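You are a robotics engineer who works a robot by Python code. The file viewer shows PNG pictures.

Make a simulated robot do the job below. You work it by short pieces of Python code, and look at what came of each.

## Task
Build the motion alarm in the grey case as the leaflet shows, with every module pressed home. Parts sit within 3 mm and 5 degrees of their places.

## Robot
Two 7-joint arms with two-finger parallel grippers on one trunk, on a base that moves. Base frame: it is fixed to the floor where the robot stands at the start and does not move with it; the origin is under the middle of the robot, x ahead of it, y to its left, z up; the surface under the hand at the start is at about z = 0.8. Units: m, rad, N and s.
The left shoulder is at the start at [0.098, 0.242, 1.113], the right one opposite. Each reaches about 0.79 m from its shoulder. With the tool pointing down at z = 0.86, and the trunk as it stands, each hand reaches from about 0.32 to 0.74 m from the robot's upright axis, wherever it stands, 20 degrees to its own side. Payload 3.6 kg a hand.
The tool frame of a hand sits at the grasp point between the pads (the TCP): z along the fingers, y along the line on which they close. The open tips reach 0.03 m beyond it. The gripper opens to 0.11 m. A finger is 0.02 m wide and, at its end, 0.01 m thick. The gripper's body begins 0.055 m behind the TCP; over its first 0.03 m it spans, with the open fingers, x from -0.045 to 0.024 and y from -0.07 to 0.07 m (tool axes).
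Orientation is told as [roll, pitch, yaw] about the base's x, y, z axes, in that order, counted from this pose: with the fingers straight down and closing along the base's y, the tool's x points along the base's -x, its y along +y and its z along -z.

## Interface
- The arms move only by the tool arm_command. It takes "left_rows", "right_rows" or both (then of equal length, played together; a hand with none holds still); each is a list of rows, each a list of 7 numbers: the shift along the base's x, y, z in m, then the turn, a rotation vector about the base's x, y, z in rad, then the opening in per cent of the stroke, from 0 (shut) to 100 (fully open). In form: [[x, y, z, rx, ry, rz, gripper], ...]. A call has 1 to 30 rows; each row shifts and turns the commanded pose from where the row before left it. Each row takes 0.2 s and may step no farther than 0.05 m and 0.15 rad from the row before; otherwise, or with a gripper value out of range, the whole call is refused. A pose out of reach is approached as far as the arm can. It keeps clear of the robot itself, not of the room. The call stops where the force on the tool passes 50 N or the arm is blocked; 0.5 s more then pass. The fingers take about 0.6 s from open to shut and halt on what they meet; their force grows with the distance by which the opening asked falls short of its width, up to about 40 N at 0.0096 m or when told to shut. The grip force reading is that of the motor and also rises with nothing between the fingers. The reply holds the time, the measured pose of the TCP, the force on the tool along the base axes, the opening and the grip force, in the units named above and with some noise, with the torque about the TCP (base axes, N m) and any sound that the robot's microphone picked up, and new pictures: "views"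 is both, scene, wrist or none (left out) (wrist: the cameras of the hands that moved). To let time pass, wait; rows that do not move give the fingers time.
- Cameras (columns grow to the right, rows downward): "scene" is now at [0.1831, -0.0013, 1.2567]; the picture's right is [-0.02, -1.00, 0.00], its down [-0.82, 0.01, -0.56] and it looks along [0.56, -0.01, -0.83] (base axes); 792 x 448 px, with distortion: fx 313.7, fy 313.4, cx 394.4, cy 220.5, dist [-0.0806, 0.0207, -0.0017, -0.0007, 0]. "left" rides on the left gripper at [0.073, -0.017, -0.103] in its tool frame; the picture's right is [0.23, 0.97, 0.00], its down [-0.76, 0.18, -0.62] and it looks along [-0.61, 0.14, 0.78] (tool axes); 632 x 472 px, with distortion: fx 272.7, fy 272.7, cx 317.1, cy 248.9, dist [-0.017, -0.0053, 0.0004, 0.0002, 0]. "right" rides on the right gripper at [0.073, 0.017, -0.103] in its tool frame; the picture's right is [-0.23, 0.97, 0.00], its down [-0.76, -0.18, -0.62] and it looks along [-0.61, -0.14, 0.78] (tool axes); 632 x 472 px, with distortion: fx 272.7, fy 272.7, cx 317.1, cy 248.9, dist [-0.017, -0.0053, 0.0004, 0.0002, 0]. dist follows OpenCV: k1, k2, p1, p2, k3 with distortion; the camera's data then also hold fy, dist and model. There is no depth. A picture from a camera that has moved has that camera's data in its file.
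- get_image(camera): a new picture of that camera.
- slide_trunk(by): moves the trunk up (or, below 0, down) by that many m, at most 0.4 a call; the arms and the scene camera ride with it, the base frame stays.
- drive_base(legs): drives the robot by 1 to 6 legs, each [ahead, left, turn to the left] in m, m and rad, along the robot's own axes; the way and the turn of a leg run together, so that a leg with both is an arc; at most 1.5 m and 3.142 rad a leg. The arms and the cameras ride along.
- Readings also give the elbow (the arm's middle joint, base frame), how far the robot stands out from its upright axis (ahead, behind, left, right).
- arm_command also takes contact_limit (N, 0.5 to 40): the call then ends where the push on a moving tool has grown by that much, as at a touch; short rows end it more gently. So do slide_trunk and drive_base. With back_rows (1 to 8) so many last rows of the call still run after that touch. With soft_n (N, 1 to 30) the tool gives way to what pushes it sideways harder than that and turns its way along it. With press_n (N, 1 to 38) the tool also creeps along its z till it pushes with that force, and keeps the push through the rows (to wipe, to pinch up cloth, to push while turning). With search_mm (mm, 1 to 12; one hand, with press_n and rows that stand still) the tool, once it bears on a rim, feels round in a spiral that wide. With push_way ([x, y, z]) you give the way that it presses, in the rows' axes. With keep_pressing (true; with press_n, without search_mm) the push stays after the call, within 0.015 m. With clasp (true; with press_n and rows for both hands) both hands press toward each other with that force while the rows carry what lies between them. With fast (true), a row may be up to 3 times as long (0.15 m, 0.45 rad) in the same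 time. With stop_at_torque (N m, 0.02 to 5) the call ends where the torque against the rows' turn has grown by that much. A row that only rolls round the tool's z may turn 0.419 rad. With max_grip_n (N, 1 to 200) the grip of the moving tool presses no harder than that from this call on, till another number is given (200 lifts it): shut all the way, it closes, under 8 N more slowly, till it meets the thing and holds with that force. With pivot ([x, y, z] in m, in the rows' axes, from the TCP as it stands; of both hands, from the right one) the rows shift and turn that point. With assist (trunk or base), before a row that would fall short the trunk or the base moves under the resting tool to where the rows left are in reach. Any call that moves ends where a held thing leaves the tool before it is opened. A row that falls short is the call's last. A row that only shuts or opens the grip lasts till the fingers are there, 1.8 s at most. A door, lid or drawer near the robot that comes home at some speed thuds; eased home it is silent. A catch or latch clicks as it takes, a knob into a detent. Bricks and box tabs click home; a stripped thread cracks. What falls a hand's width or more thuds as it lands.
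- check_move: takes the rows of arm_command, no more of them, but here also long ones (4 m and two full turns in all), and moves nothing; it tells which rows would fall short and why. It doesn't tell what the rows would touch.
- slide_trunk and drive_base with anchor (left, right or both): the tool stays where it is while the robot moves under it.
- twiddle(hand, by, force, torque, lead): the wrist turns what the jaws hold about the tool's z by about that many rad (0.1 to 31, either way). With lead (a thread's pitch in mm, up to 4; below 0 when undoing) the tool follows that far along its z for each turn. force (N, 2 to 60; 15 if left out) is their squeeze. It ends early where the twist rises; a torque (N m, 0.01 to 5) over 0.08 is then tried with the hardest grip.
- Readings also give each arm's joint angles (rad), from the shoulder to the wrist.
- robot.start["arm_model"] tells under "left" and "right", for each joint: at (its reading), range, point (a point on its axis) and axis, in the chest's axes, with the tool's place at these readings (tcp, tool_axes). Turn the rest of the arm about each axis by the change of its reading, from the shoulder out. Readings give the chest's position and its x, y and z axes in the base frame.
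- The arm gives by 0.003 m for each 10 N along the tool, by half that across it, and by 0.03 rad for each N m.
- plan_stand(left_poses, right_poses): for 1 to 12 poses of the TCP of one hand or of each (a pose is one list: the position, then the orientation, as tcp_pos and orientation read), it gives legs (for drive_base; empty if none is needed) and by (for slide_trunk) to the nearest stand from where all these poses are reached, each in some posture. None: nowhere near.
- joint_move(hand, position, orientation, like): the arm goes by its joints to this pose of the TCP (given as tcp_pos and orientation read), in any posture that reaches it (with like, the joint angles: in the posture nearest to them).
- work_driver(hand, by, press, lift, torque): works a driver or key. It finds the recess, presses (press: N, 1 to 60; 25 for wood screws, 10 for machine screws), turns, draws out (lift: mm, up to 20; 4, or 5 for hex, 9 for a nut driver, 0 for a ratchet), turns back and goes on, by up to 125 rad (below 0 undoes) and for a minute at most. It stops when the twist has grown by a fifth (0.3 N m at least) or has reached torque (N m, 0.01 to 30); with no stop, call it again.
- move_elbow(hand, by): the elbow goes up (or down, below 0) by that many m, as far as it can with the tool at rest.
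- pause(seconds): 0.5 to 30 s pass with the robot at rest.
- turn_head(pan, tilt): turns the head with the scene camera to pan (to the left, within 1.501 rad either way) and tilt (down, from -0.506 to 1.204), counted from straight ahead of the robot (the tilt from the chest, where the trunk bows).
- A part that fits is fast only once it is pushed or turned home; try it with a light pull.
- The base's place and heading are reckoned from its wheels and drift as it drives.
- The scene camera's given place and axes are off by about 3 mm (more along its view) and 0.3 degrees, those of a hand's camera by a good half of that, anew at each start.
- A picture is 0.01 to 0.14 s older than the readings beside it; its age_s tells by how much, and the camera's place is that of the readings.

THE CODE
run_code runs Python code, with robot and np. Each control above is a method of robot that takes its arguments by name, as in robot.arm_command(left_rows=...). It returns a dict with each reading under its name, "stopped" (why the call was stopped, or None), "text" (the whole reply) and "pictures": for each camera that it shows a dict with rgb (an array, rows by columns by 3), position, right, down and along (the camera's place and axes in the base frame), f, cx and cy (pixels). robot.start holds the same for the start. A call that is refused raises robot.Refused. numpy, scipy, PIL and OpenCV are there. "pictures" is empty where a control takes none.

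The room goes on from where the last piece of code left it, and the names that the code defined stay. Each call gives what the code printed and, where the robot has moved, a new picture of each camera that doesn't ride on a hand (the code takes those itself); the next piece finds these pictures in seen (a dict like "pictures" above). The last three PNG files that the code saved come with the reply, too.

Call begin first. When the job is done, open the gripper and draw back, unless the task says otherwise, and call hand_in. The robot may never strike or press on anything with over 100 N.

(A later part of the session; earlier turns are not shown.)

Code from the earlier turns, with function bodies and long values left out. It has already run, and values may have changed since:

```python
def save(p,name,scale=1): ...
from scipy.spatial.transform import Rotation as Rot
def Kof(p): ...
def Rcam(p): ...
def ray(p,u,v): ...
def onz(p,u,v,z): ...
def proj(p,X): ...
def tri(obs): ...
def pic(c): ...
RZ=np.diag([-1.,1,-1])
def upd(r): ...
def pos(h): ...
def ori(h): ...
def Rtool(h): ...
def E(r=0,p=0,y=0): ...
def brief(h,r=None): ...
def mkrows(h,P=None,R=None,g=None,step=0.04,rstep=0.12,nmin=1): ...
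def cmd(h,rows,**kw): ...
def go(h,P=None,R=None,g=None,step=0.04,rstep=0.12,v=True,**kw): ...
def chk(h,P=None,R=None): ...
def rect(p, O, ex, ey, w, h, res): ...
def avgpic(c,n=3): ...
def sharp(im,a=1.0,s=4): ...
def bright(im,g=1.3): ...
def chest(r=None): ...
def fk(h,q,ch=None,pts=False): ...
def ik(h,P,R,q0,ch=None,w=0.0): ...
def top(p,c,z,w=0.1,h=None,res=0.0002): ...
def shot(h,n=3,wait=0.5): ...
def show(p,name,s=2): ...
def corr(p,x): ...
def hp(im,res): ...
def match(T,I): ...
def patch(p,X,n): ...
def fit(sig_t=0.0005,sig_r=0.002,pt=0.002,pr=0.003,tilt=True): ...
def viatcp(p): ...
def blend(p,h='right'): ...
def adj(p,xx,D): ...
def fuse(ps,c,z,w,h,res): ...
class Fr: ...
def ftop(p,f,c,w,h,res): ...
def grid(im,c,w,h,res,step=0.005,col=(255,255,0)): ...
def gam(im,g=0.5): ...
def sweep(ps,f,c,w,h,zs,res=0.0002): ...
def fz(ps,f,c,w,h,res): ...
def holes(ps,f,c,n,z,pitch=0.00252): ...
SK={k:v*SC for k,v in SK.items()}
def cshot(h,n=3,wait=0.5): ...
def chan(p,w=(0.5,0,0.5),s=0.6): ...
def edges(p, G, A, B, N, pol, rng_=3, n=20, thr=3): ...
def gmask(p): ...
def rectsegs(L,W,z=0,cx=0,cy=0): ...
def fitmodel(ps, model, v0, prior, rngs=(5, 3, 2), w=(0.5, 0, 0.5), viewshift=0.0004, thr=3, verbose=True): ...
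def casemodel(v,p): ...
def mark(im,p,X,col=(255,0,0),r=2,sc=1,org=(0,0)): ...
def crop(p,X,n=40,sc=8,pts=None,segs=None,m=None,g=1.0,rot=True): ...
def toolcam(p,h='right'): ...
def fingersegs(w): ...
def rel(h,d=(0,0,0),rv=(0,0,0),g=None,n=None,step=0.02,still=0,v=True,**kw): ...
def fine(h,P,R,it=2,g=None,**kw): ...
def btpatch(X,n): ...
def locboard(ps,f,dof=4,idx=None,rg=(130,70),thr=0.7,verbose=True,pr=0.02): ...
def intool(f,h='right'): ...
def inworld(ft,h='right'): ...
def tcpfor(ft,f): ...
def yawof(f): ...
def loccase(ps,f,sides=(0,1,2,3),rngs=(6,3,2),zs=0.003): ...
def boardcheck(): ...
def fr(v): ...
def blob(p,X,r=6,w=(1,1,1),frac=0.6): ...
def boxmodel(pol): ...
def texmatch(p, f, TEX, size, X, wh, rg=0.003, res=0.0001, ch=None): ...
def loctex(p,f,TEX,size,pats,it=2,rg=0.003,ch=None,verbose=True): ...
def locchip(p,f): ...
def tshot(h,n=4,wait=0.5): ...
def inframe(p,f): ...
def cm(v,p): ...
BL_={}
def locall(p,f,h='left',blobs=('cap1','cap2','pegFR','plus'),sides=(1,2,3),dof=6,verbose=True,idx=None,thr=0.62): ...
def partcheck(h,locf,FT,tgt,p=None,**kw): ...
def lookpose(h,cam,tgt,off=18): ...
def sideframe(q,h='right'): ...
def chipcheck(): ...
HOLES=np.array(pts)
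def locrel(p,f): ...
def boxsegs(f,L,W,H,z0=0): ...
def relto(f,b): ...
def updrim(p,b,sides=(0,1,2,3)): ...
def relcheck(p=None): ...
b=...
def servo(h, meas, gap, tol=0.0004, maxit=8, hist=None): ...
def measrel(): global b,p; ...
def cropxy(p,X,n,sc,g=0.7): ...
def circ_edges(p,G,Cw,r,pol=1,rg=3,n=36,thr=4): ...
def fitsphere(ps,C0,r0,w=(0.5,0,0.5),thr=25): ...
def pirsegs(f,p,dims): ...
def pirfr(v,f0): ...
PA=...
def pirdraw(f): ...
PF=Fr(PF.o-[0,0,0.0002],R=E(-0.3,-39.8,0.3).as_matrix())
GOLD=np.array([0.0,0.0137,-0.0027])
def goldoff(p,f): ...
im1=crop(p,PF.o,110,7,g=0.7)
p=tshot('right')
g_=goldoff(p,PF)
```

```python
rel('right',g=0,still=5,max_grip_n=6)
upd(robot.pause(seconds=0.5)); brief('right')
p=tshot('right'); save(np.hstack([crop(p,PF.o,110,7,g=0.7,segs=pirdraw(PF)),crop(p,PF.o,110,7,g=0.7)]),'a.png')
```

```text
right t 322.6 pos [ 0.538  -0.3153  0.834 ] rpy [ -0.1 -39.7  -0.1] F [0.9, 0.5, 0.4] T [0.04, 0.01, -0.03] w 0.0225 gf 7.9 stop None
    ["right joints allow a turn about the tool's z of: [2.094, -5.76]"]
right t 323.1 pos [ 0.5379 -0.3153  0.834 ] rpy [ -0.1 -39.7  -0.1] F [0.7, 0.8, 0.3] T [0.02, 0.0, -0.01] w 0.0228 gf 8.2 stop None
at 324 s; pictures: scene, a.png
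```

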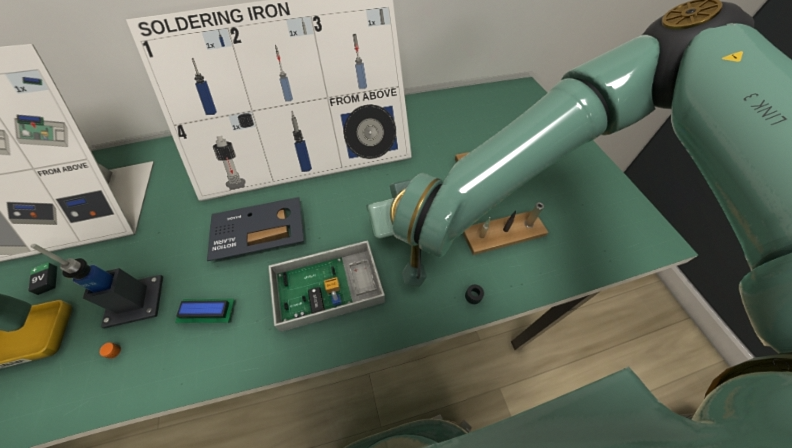

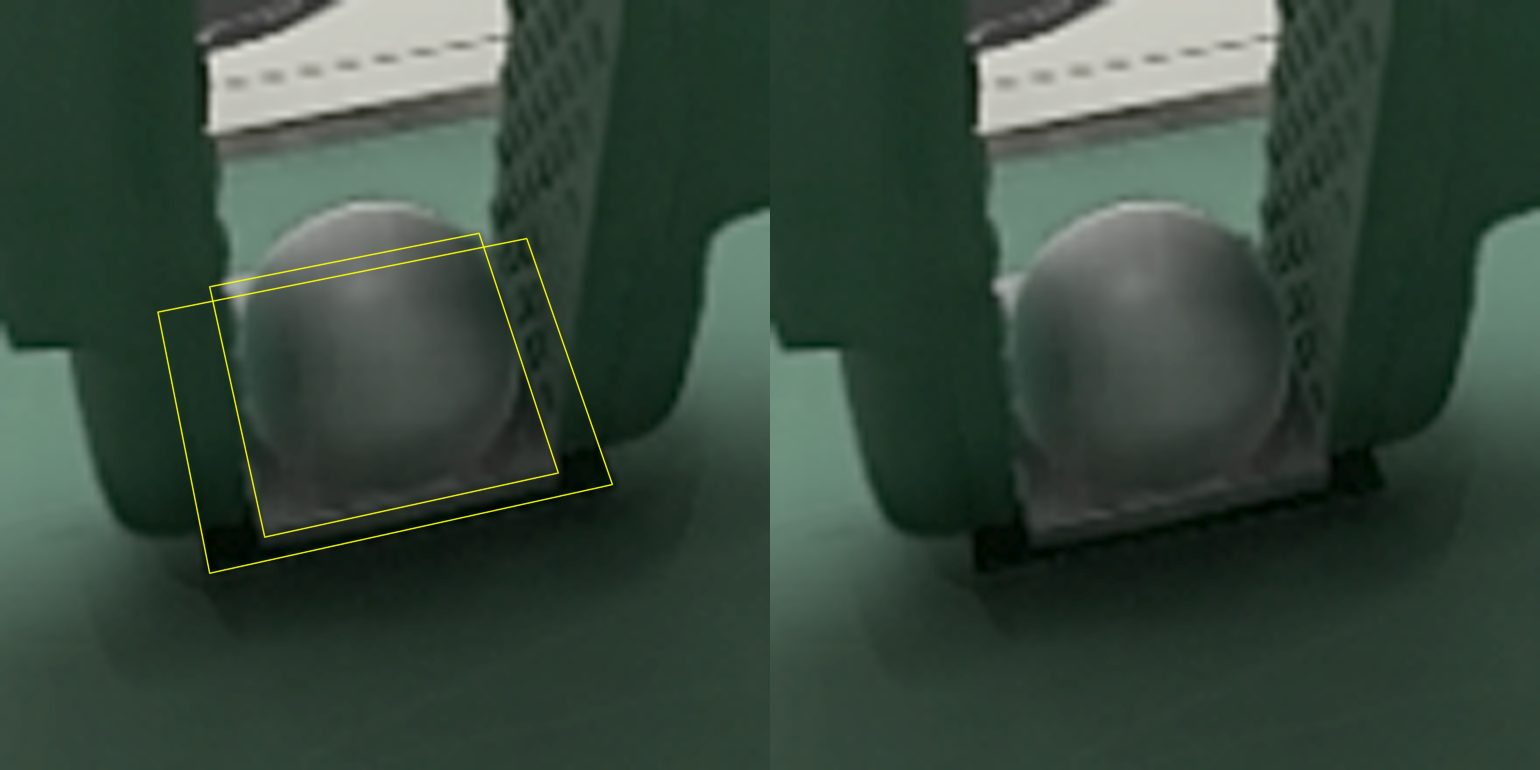

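```python
rel('right',g=0,still=3,max_grip_n=20)
rel('right',(-0.005,0,0.04),n=5)
go('right',(0.50,-0.27,0.97),E(),step=0.025,rstep=0.1)
p=tshot('right'); PT=Fr([0,0,0.0283],R=RZ); f=inworld(PT)
save(np.hstack([crop(p,f.o,100,7,g=0.7,segs=pirdraw(f)),crop(p,f.o,100,7,g=0.7)]),'a.png')
tg=f.o-[0,0,0.005]
P,R=lookpose('left',tg+[-0.02,0.21,0.02],tg,off=18); print(P,R.as_euler('xyz',degrees=True)); Rt=R.as_matrix()@RZ
print([P+Rt@np.array(v) for v in [(0,0.065,0.03),(0,-0.065,0.03),(-0.045,0.07,-0.055),(0.073,-0.017,-0.103),(0,0,-0.25)]])
```

```text
right t 324.5 pos [ 0.5379 -0.315   0.834 ] rpy [ -0.1 -39.7  -0.1] F [-0.3, -1.1, -0.4] T [-0.05, -0.01, 0.01] w 0.0221 gf 18.8 stop None
    ["right joints allow a turn about the tool's z of: [2.094, -5.76]"]
right t 326.0 pos [ 0.5332 -0.3146  0.8728] rpy [ -0.1 -39.6   0.1] F [0.0, 0.3, -0.8] T [0.04, 0.01, 0.03] w 0.0221 gf 18.3 stop None
    ["right joints allow a turn about the tool's z of: [0.698, -5.76]"]
right t 327.8 pos [ 0.5005 -0.2692  0.9709] rpy [0.1 0.2 0.2] F [0.6, 0.0, -0.5] T [-0.01, 0.01, 0.03] w 0.0221 gf 18.4 stop None
    ["right joints allow a turn about the tool's z of: [1.745, -5.76]"]
[ 0.5088 -0.1815  0.984 ] [  0.     -66.584  -84.5597]
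[array([ 0.5761, -0.2027,  0.972 ]), array([ 0.4467, -0.215 ,  0.972 ]), array([ 0.5754, -0.1424,  1.0471]), array([ 0.4801, -0.0601,  0.9579]), array([0.487 , 0.0469, 1.0833])]
at 328 s; pictures: scene, a.png
```

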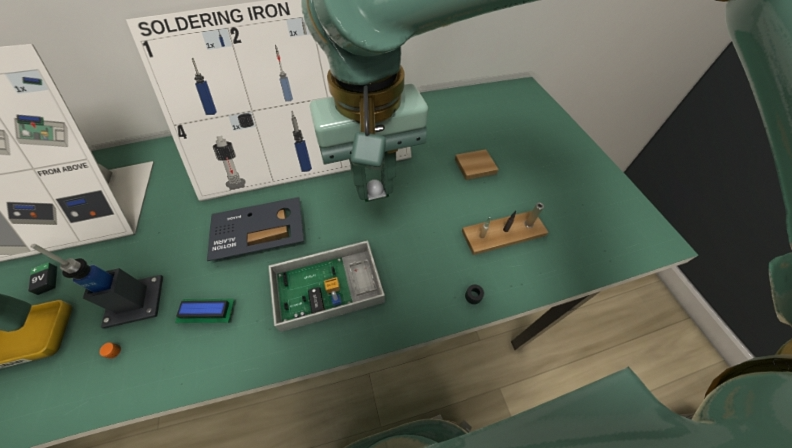

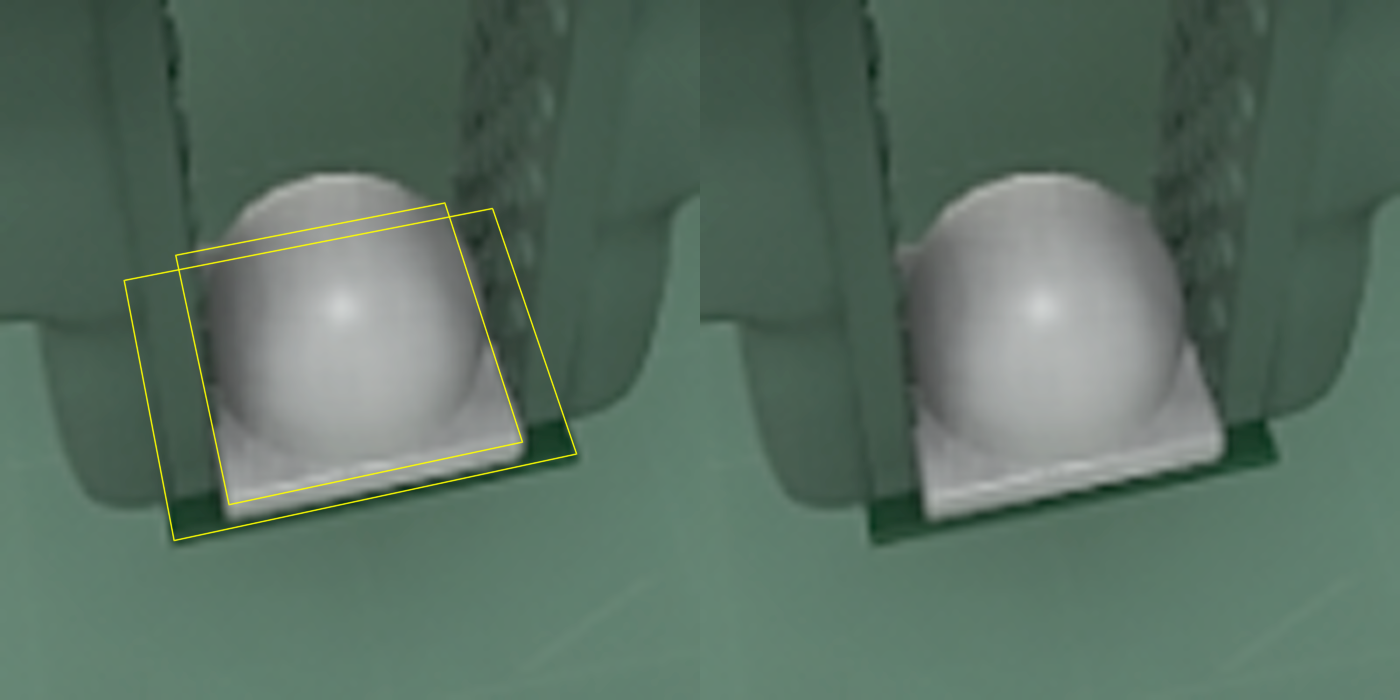

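```python
go('right',(0.50,-0.33,1.02),E(),v=False)
tg=inworld(PT).o-[0,0,0.005]
P,R=lookpose('left',tg+[0.0,0.20,0.0],tg,off=20); print(P,R.as_euler('xyz',degrees=True)); Rt=R.as_matrix()@RZ
print([P+Rt@np.array(v) for v in [(0,0.065,0.03),(0,-0.065,0.03),(-0.045,0.07,-0.055),(0.073,-0.017,-0.103),(0,0,-0.25)]])
c=chk('left',P+[0,0.07,0.04],R)
```

```text
[ 0.517  -0.2534  1.0199] [ -0. -70. -90.]
[array([ 0.582 , -0.2816,  1.0096]), array([ 0.452 , -0.2816,  1.0096]), array([ 0.587 , -0.2171,  1.081 ]), array([ 0.5   , -0.1317,  0.9865]), array([ 0.517 , -0.0185,  1.1054])]
every row is in reach
at 330 s; pictures: scene
```

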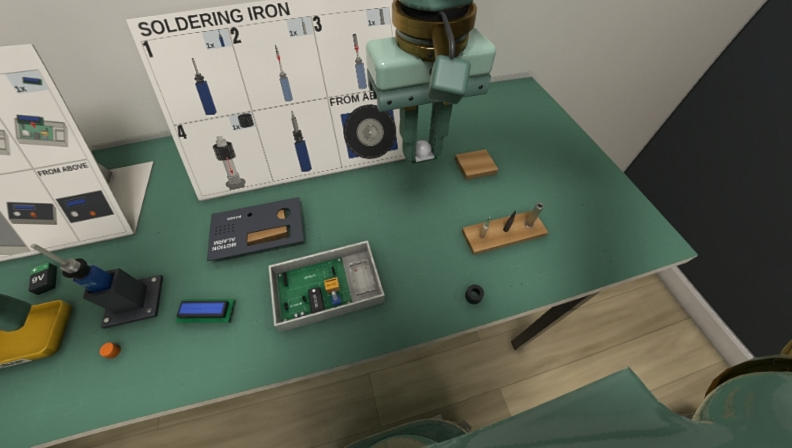

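```python
go('left',P+[0,0.07,0.04],R,v=False); go('left',P,R,step=0.025)
q=cshot('left'); upd(robot.pause(seconds=0.5)); f=inworld(PT)
ppins=np.array([[x,y,-0.0130] for x,y in [(-0.00254,0.0136),(0,0.0136),(0.00254,0.0136),(0.0028,-0.0136),(0.00534,-0.0136)]])
save(np.hstack([crop(q,f.o,56,14,g=0.7,segs=pirdraw(f),pts=f.w(ppins)),crop(q,f.o,56,14,g=0.7)]),'a.png'); show(q,'b.png')
```

```text
left t 334.7 pos [ 0.5192 -0.2529  1.0172] rpy [  0.1 -69.8 -90. ] F [-0.1, -0.7, 0.6] T [0.03, -0.01, 0.0] w 0.11 gf 0.0 stop None
    ["left joints allow a turn about the tool's z of: [2.967, -4.014]"]
at 336 s; pictures: scene, a.png, b.png
```

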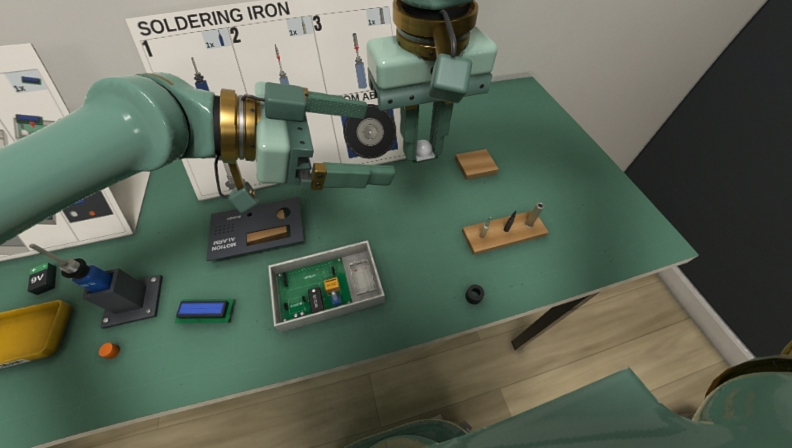

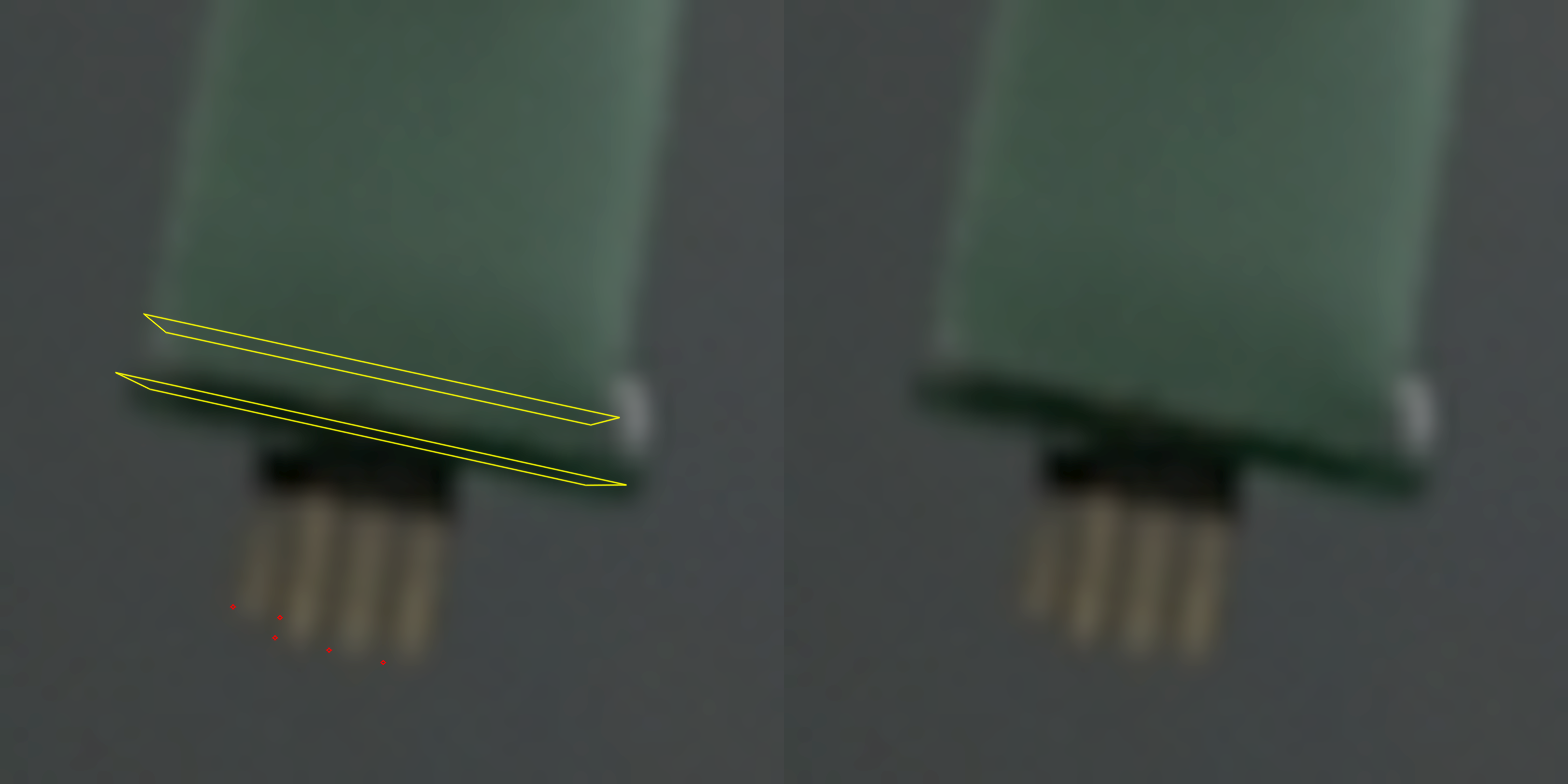

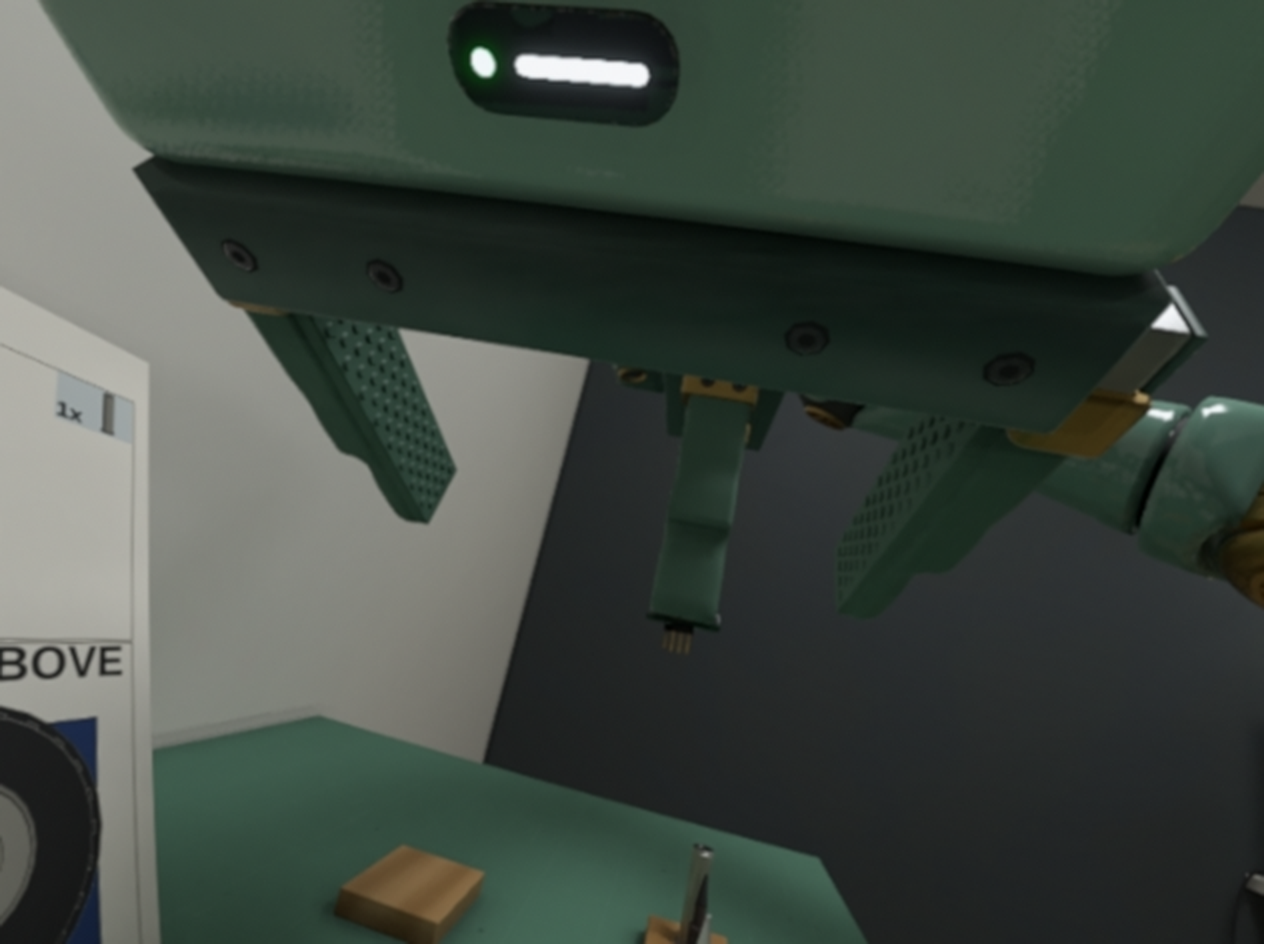

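```python
go('left',pos('left')+[0,0.09,0.05],None,v=False); go('left',(0.38,0.12,1.08),E(),v=False)
PTp=Fr([0.00065,0,0.0406],R=RZ.T@E(0,1.8,0).as_matrix())
PIR=np.array([SK['senL'][0],(SK['senL'][1]+SK['senR'][1])/2,0.0076]); print(PIR)
BF=Fr([0.4505,-0.1555,0.8092],0.0)
P,R=tcpfor(PTp,Fr(BF.w(PIR+[0,0,0.008]),0.0))
go('right',P+[0,0,0.06],R,step=0.03,v=False); fine('right',P+[0,0,0.008],R,step=0.015)
def meas(h,FT,tgt,idx=None,verbose=False):
    global p,b
    p=tshot(h,n=3); b=locboard([p],BF,dof=6,thr=0.66,pr=0.002,idx=idx,verbose=verbose); f=inworld(FT,h)
    if verbose: print('rpy',Rot.from_matrix(b.R.T@f.R).as_euler('xyz',degrees=True))
    return b.l(f.o)-tgt
print(meas('right',PTp,PIR,verbose=True)*1000)
save(crop(p,inworld(PTp).o+[0.005,-0.015,0],260,5,m=190,g=0.7,pts=b.w(HOLES)),'b.png')
```

```text
[-0.0177  0.0293  0.0076]
right t 346.2 pos [ 0.433  -0.1251  0.8743] rpy [ 0.5 -1.6  0.3] F [-0.1, 0.5, 0.9] T [-0.02, 0.0, 0.01] w 0.0221 gf 18.6 stop None
    ["right joints allow a turn about the tool's z of: [1.396, -5.76]"]
board Fr([ 0.4514 -0.154   0.8103], rpy [-0.01 -0.03  0.2 ]) [[3, 13, 14, 17]] med 0.029
rpy [0.4702 0.2243 0.0983]
[-0.1119  0.0206 15.807 ]
at 347 s; pictures: scene, b.png
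```

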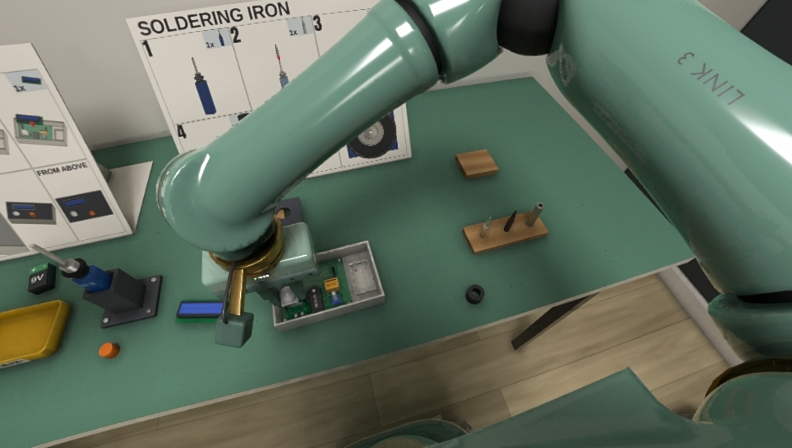

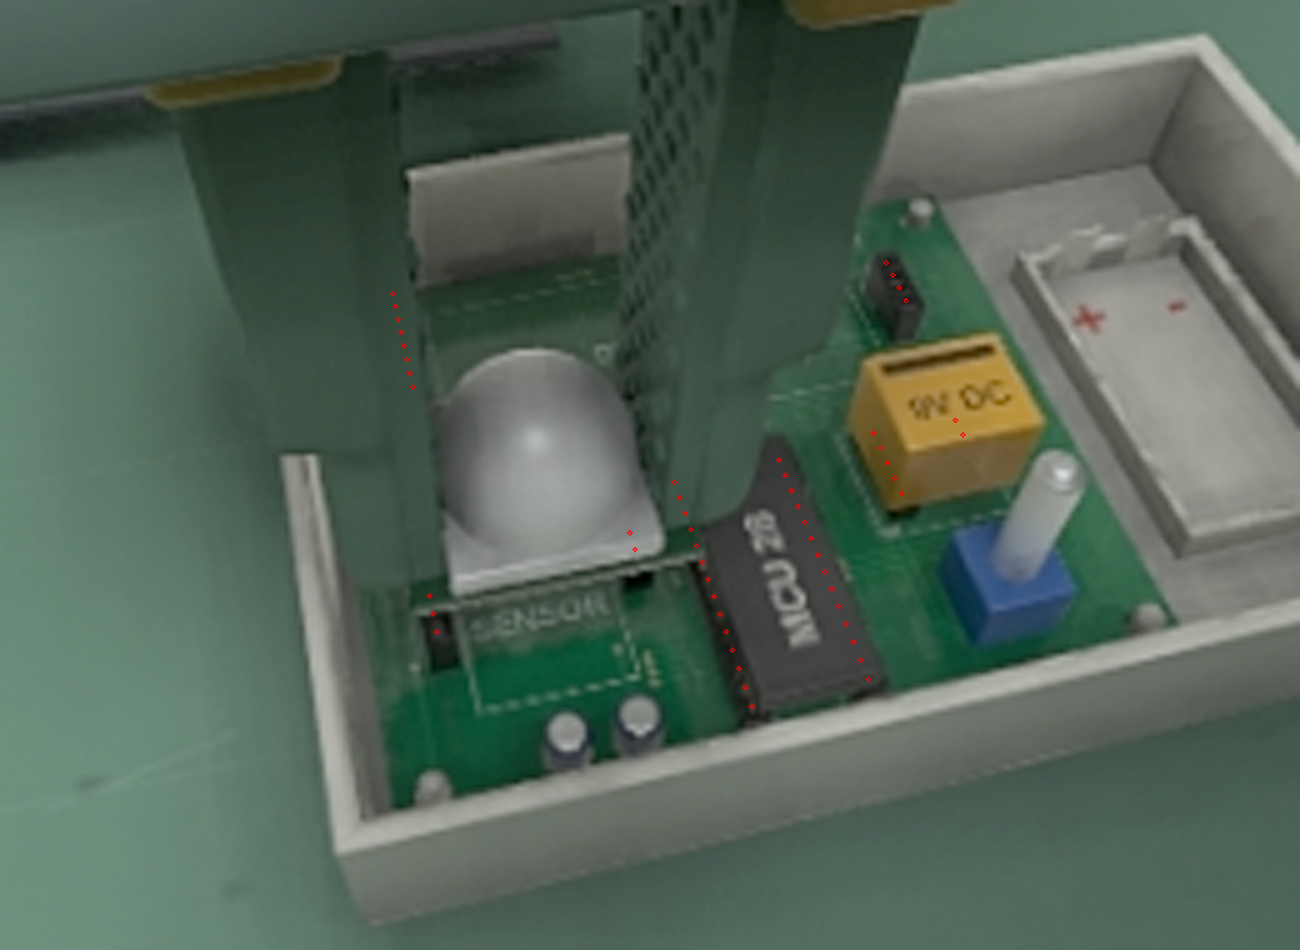

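```python
_blob=blob
def blob(p,X,r=6,w=(1,1,1),frac=0.6):
    if r==7 and w==(1,0,1): r=4
    return _blob(p,X,r,w,frac)
b2=locall(p,b,'right',blobs=('cap1','cap2','plus'),sides=(1,2,3),thr=0.66); print((b2.l(inworld(PTp).o)-PIR)*1000)
def meas2(h,FT,tgt,verbose=False,**kw):
    global p,b
    p=tshot(h,n=3); b=locall(p,BF,h,verbose=verbose,thr=0.66,**kw); f=inworld(FT,h)
    if verbose: print('rpy',Rot.from_matrix(b.R.T@f.R).as_euler('xyz',degrees=True))
    return b.l(f.o)-tgt
BF=Fr([0.451,-0.1548,0.8097],0.1)
rel('right',(0,0,-0.0125),rv=(-0.006,0,0),n=4,still=1,contact_limit=3)
print(meas2('right',PTp,PIR,True,blobs=('plus',),sides=(1,2,3))*1000)
save(crop(p,inworld(PTp).o+[0.005,-0.015,0],260,5,m=190,g=0.7,pts=b.w(np.vstack([HOLES,BL_['cap1'],BL_['cap2']]))),'b.png')
```

```text
board Fr([ 0.4514 -0.1541  0.81  ], rpy [ 0.06 -0.13  0.12]) {3: 0.2, 13: 0.3, 14: 0.0, 17: 0.2, 'cap1': 0.3, 'cap2': 0.5, 'plus': 0.7} edges [20, 20, 11] 0.02
[-0.0841  0.0797 16.0795]
right t 348.0 pos [ 0.4325 -0.1235  0.8597] rpy [-0.1 -1.4  0.2] F [0.4, 0.0, 0.3] T [-0.01, 0.03, -0.02] w 0.0221 gf 18.2 stop None
    ["right joints allow a turn about the tool's z of: [1.396, -5.76]"]
board Fr([ 0.4498 -0.1542  0.8096], rpy [ 0.09 -0.08  0.06]) {3: 0.1, 13: 0.3, 14: 0.1, 17: 0.2, 'plus': 0.7} edges [20, 20, 8] 0.02
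rpy [-0.2001  0.5039  0.1687]
[0.6291 1.326  1.8989]
at 349 s; pictures: scene, b.png
```

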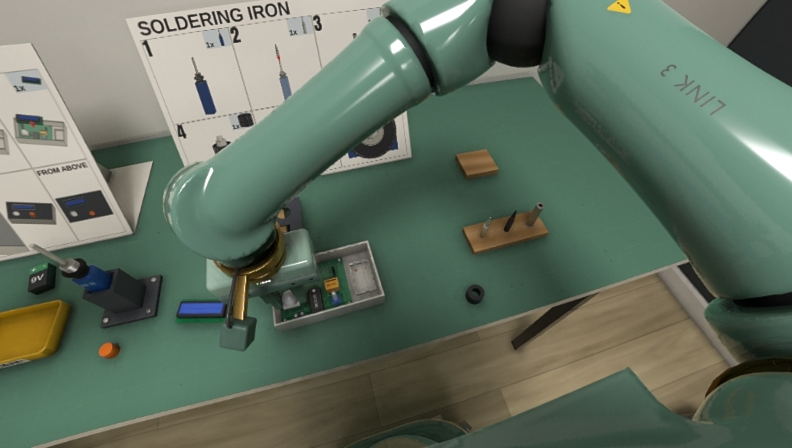

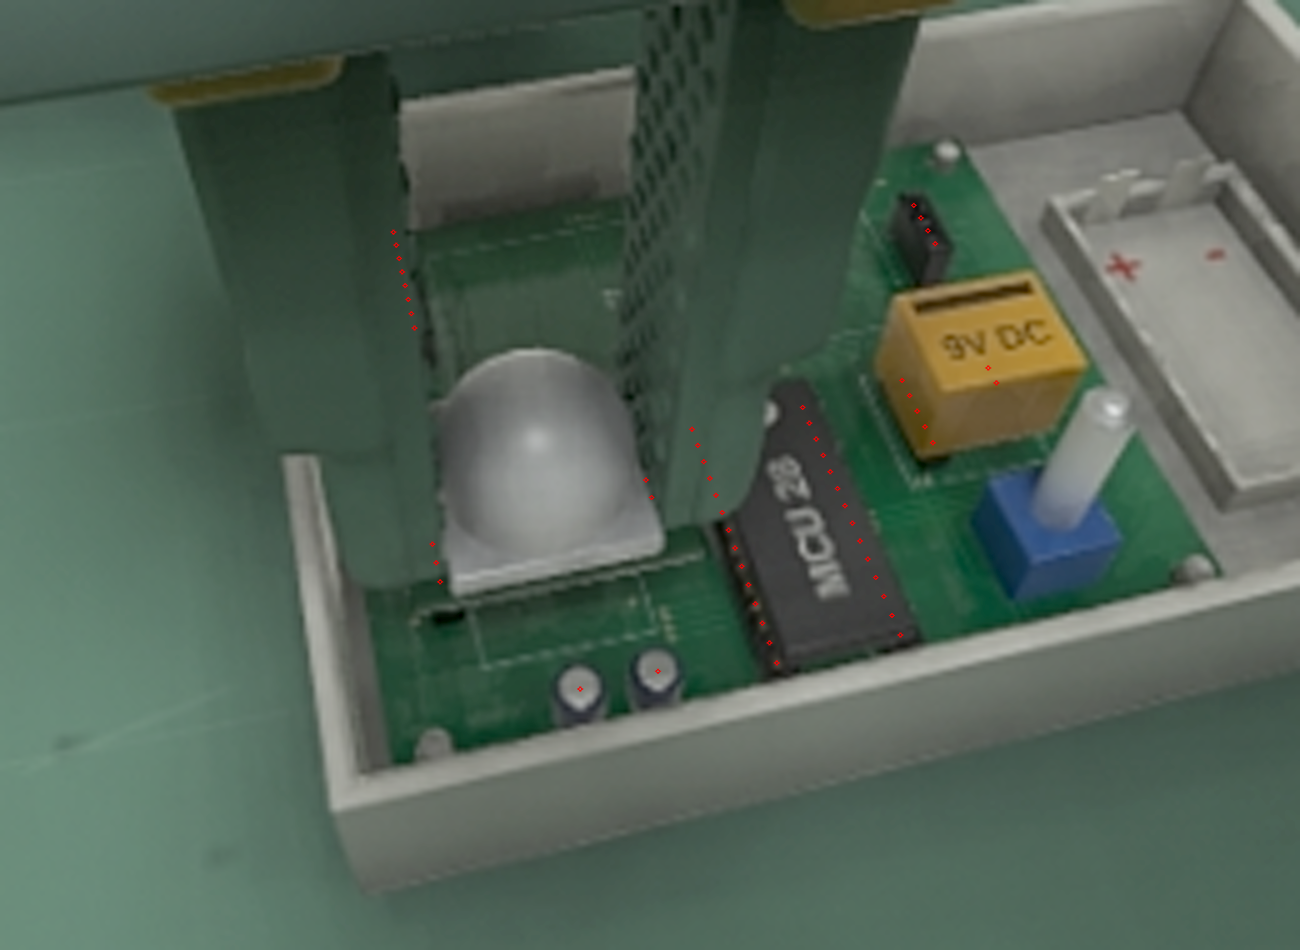

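```python
mf=lambda: meas2('right',PTp,PIR,blobs=('plus',),sides=(1,2,3))
d=servo('right',mf,0.0018,hist=[np.array([-0.0001,0,0.0033])])
if d is not None:
    rel('right',n=8,press_n=6); print(mf()*1000)
save(crop(p,inworld(PTp).o+[0.005,-0.015,0],260,5,m=190,g=0.7),'b.png')
```

```text
servo 0 [0.73 1.28 1.89]
  servo 1 [0.87 0.45 1.41]
  servo 2 [0.1  0.   1.98]
right t 352.8 pos [ 0.4317 -0.1247  0.8515] rpy [-0.2 -1.6  0.2] F [0.1, -1.5, 6.1] T [-0.14, -0.04, 0.04] w 0.0221 gf 18.8 stop None
    ["right joints allow a turn about the tool's z of: [1.396, -5.76]", 'heard: snap']
[-0.1979 -0.1648 -4.8025]
at 353 s; pictures: scene, b.png
```

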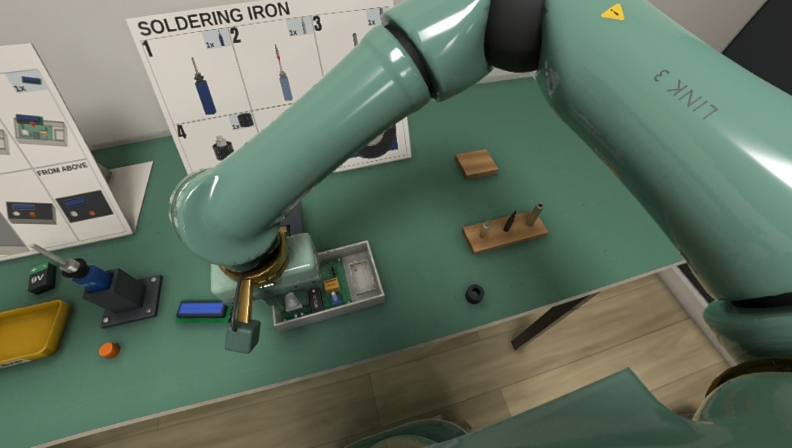

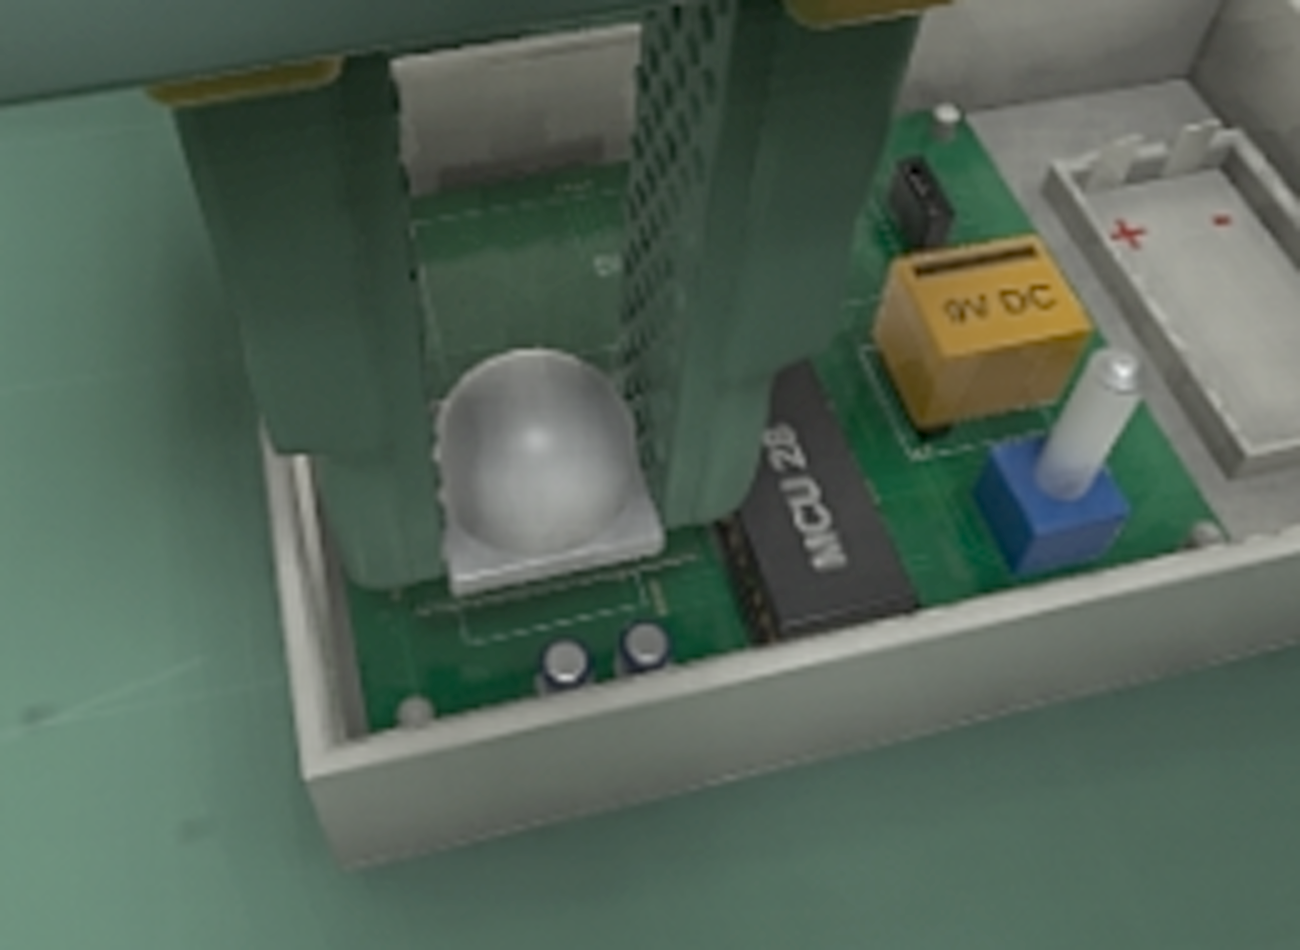

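```python
rel('right',n=8,press_n=16); print(mf()*1000)
rel('right',(0,0,0.003),n=2,still=1)
rel('right',g=24,still=2)
rel('right',(0,0,0.05),n=8)
go('right',BF.w([0.0,-0.01,0.10]),E(),g=100,v=False)
p=tshot('right'); BF=locboard([p],BF,dof=4,thr=0.66,idx=[1,3,4,5,7,8,9,10,11,12,15,16]); updrim(p,BF)
save(crop(p,BF.o+[0,-0.02,0],280,5,m=200,g=0.7,segs=pirdraw(Fr(BF.w(PIR+[0,0,0.0072])))),'b.png')
```

```text
right t 355.1 pos [ 0.4317 -0.1245  0.8514] rpy [ 0.  -1.8  0.2] F [-1.1, -0.2, 16.2] T [-0.05, -0.03, 0.01] w 0.0221 gf 18.4 stop None
    ["right joints allow a turn about the tool's z of: [1.396, -5.76]"]
[-0.1717 -0.0716 -4.9352]
right t 356.3 pos [ 0.4316 -0.1245  0.8514] rpy [-0.1 -1.8  0.2] F [1.5, 0.5, 8.6] T [-0.07, -0.09, -0.03] w 0.0221 gf 18.5 stop None
    ["right joints allow a turn about the tool's z of: [1.396, -5.76]"]
right t 357.7 pos [ 0.4316 -0.1253  0.8516] rpy [-0.2 -1.9  0.2] F [0.4, 0.2, 0.7] T [-0.02, 0.05, -0.02] w 0.0262 gf 0.1 stop None
    ["right joints allow a turn about the tool's z of: [1.396, -5.76]"]
right t 359.8 pos [ 0.4335 -0.1258  0.8991] rpy [-0.2 -1.9  0.2] F [0.6, 0.1, 0.1] T [-0.01, 0.01, -0.01] w 0.0262 gf 0.0 stop None
    ["right joints allow a turn about the tool's z of: [1.571, -5.934]"]
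board Fr([ 0.4505 -0.1519  0.8091], rpy [ 0.    0.   -0.28]) [[1, 3, 4, 7, 8, 9, 10, 11, 12, 15]] med 0.049
fit [-0.0003 -0.0196  0.0207  0.0025] n 80 med 0.067 shifts [0. 0. 0.]
at 361 s; pictures: scene, b.png
```

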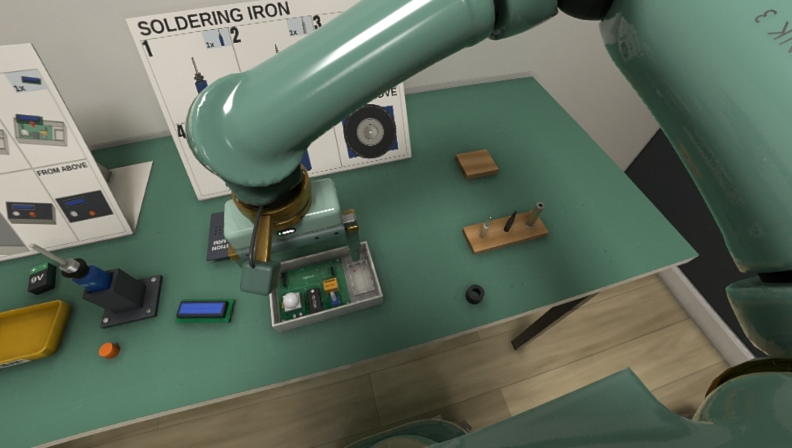

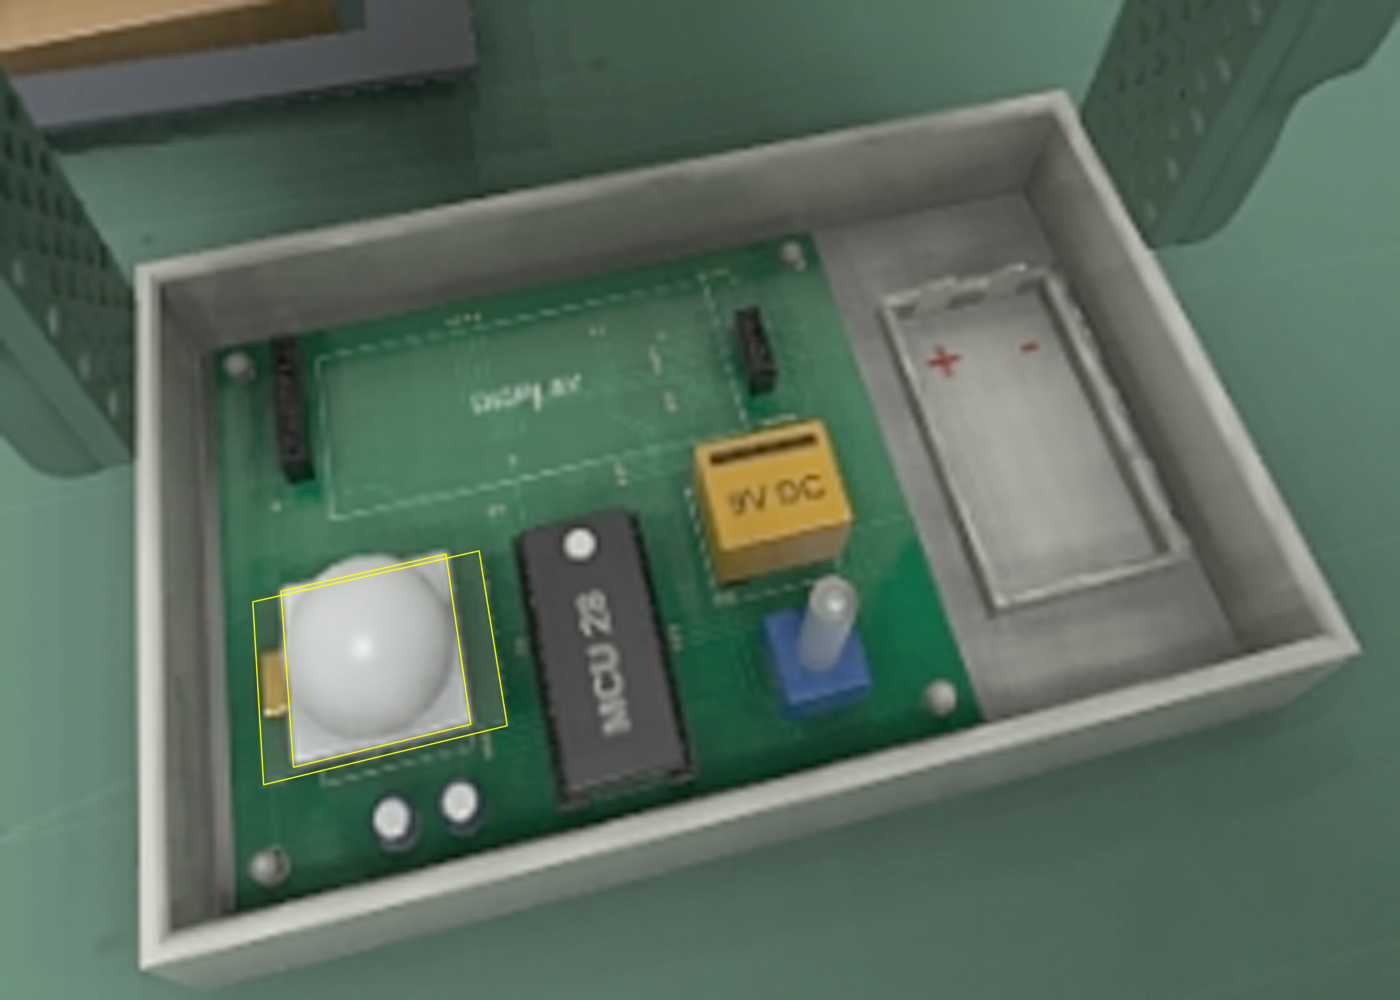

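```python
go('left',(0.36,0.27,1.08),E(),v=False)
dc=np.array([0.462,0.0,0]); DV=[]
for yaw,P in [(-16,(0.48,-0.015,0.90)),(-16,(0.44,-0.01,0.90)),(45,(0.465,-0.005,0.905)),(90,(0.45,0.005,0.90))]:
    go('right',P,E(0,0,yaw),g=85,rstep=0.14); DV.append(cshot('right'))
ims=[grid(top(p,dc,0.818,0.11,0.08,0.00015),dc,0.11,0.08,0.00015,step=0.01) for p in DV]
save(np.vstack([np.hstack(ims[:2]),np.hstack(ims[2:])]),'a.png')
```

```text
right t 363.4 pos [ 0.4827 -0.0176  0.9011] rpy [  0.3   0.3 -16. ] F [0.1, 0.4, -0.2] T [0.01, 0.01, 0.02] w 0.0931 gf 0.0 stop None
    ["right joints allow a turn about the tool's z of: [0.873, -5.585]"]
right t 364.8 pos [ 0.437  -0.0112  0.8988] rpy [ -0.1  -0.4 -16.2] F [0.1, 0.6, 0.4] T [0.03, -0.03, 0.01] w 0.0931 gf 0.0 stop None
    ["right joints allow a turn about the tool's z of: [0.698, -5.76]"]
right t 367.2 pos [ 0.4668 -0.0016  0.903 ] rpy [ 0.2  0.1 45.1] F [-0.2, 0.4, -0.4] T [-0.02, -0.01, 0.03] w 0.0931 gf 0.1 stop None
    ["right joints allow a turn about the tool's z of: [1.745, -4.363]"]
right t 369.0 pos [0.4553 0.0033 0.9003] rpy [-0.4 -0.1 78.8] F [-0.2, -0.5, -0.7] T [0.0, -0.04, -0.01] w 0.0931 gf 0.1 stop None
    ['right hand out of reach, approached as far as the arm can: row 5 (row 5: joint 2 at its end (1 is at the shoulder); short by 0.003 m and 0.07 rad)', "right joints allow a turn about the tool's z of: [2.094, -3.84]"]
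at 370 s; pictures: scene, a.png
```

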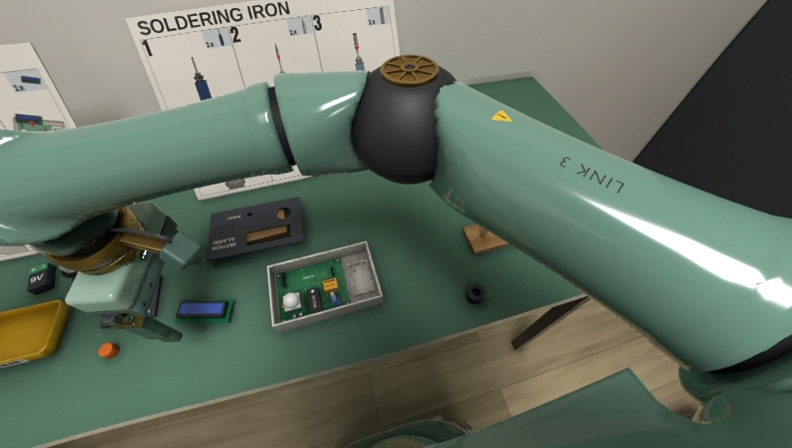

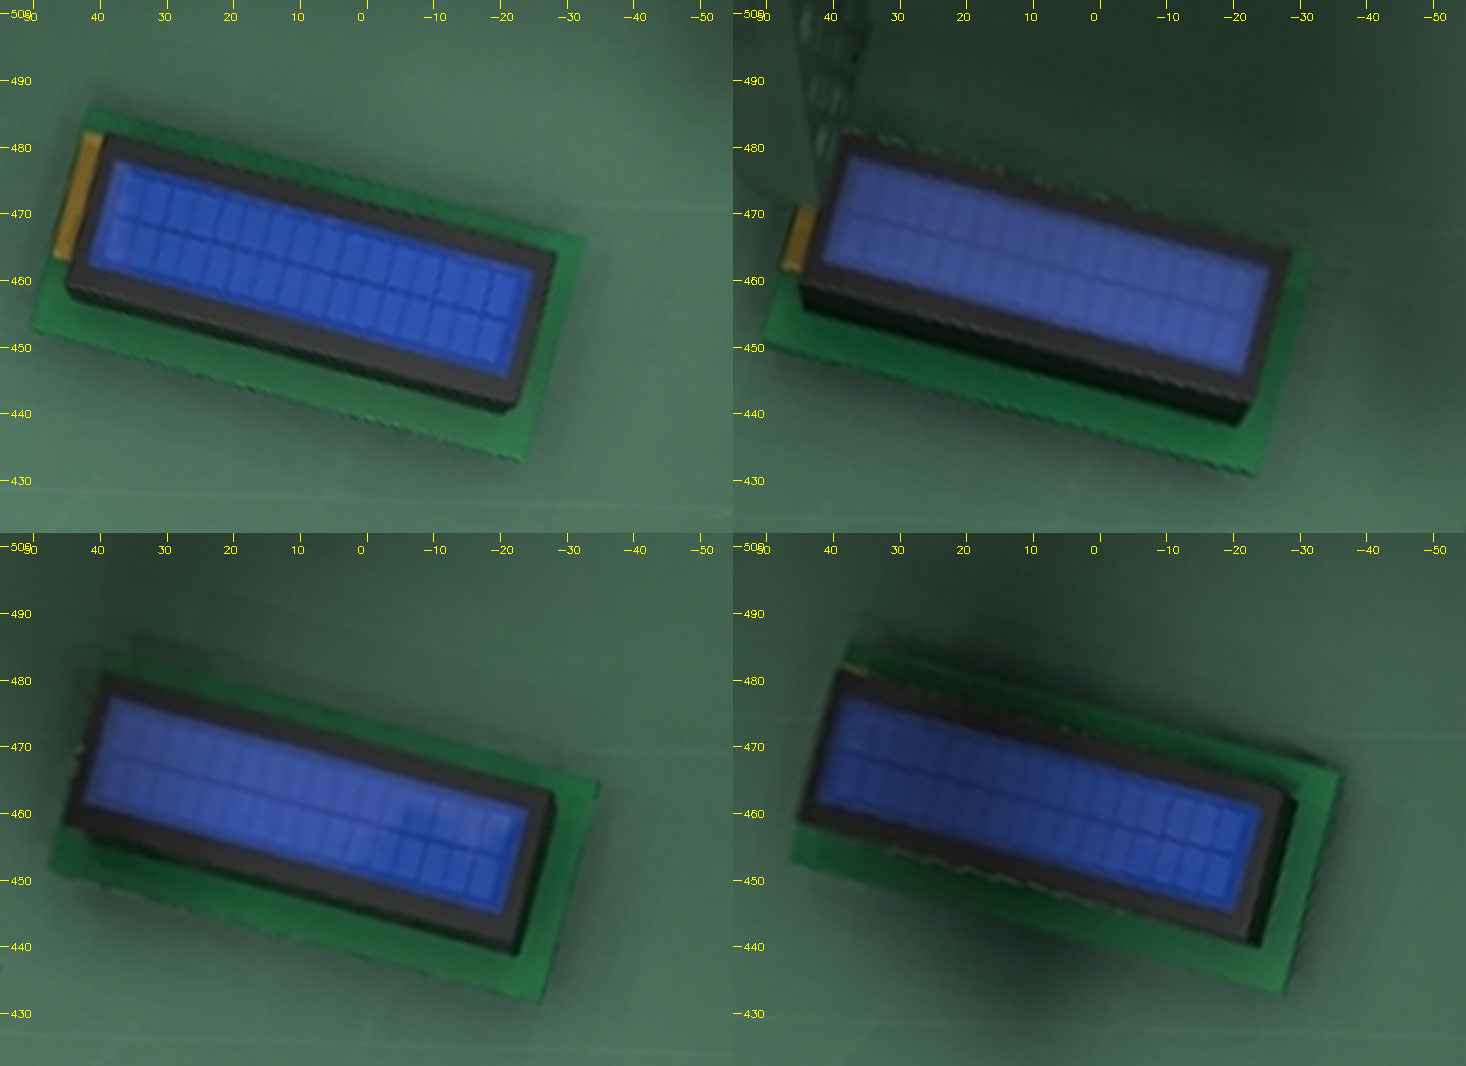

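```python
go('right',(0.46,-0.005,0.90),E(0,0,-15),rstep=0.14)
def rectmodel(v,p):
    f=Fr(v[:3],np.degrees(v[3])); return [(f.w(a),f.w(b),f.R@n,1) for a,b,n in rectsegs(v[4],v[5])]
vd,DA=fitmodel(DV,rectmodel,[0.4615,0.0085,0.818,np.radians(-14.5),0.016,0.0645],[.003,.003,.002,.05,.002,.002],rngs=(3,2,2),w=(0,0,1),thr=8)
DF=Fr(vd[:3],np.degrees(vd[3])); print(DF)
def pcbmodel(v,p):
    c=DF.l(p['position']); return [None if (c-a)@n>0 and False else (DF.w(a),DF.w(b),DF.R@n,1) for a,b,n in rectsegs(v[3],v[4],v[2],v[0],v[1])]
vq,_=fitmodel(DA,pcbmodel,[0,0,-0.008,0.036,0.080],[.002,.002,.002,.002,.002],rngs=(3,2,2),w=(-1,1,0),thr=3,viewshift=1e-6)
c_=(0,0,vq[2]); ims=[grid(ftop(p,DF,c_,0.095,0.05,0.000125),c_,0.095,0.05,0.000125) for p in DA]
save(np.vstack([np.hstack(ims[:2]),np.hstack(ims[2:])]),'a.png')
print(SK['dispL'],SK['dispR'])
```

```text
right t 372.4 pos [ 0.4606 -0.0064  0.9006] rpy [  0.1   0.  -15.2] F [-0.1, -0.7, -0.7] T [0.0, 0.01, -0.01] w 0.0931 gf 0.0 stop None
    ["right joints allow a turn about the tool's z of: [0.698, -5.585]"]
fit [ 0.461   0.0085  0.8198 -0.2628  0.0161  0.0643] n 320 med 0.043 shifts [0.0002 0.0001 0.0005]
Fr([0.461  0.0085 0.8198], rpy [  0.     0.   -15.06])
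fit [-0.      0.     -0.0099  0.0363  0.0803] n 233 med 0.081 shifts [0. 0. 0.]
[0.0264 0.0395 0.0077] [ 0.0195 -0.0348  0.0077]
at 372 s; pictures: scene, a.png
```

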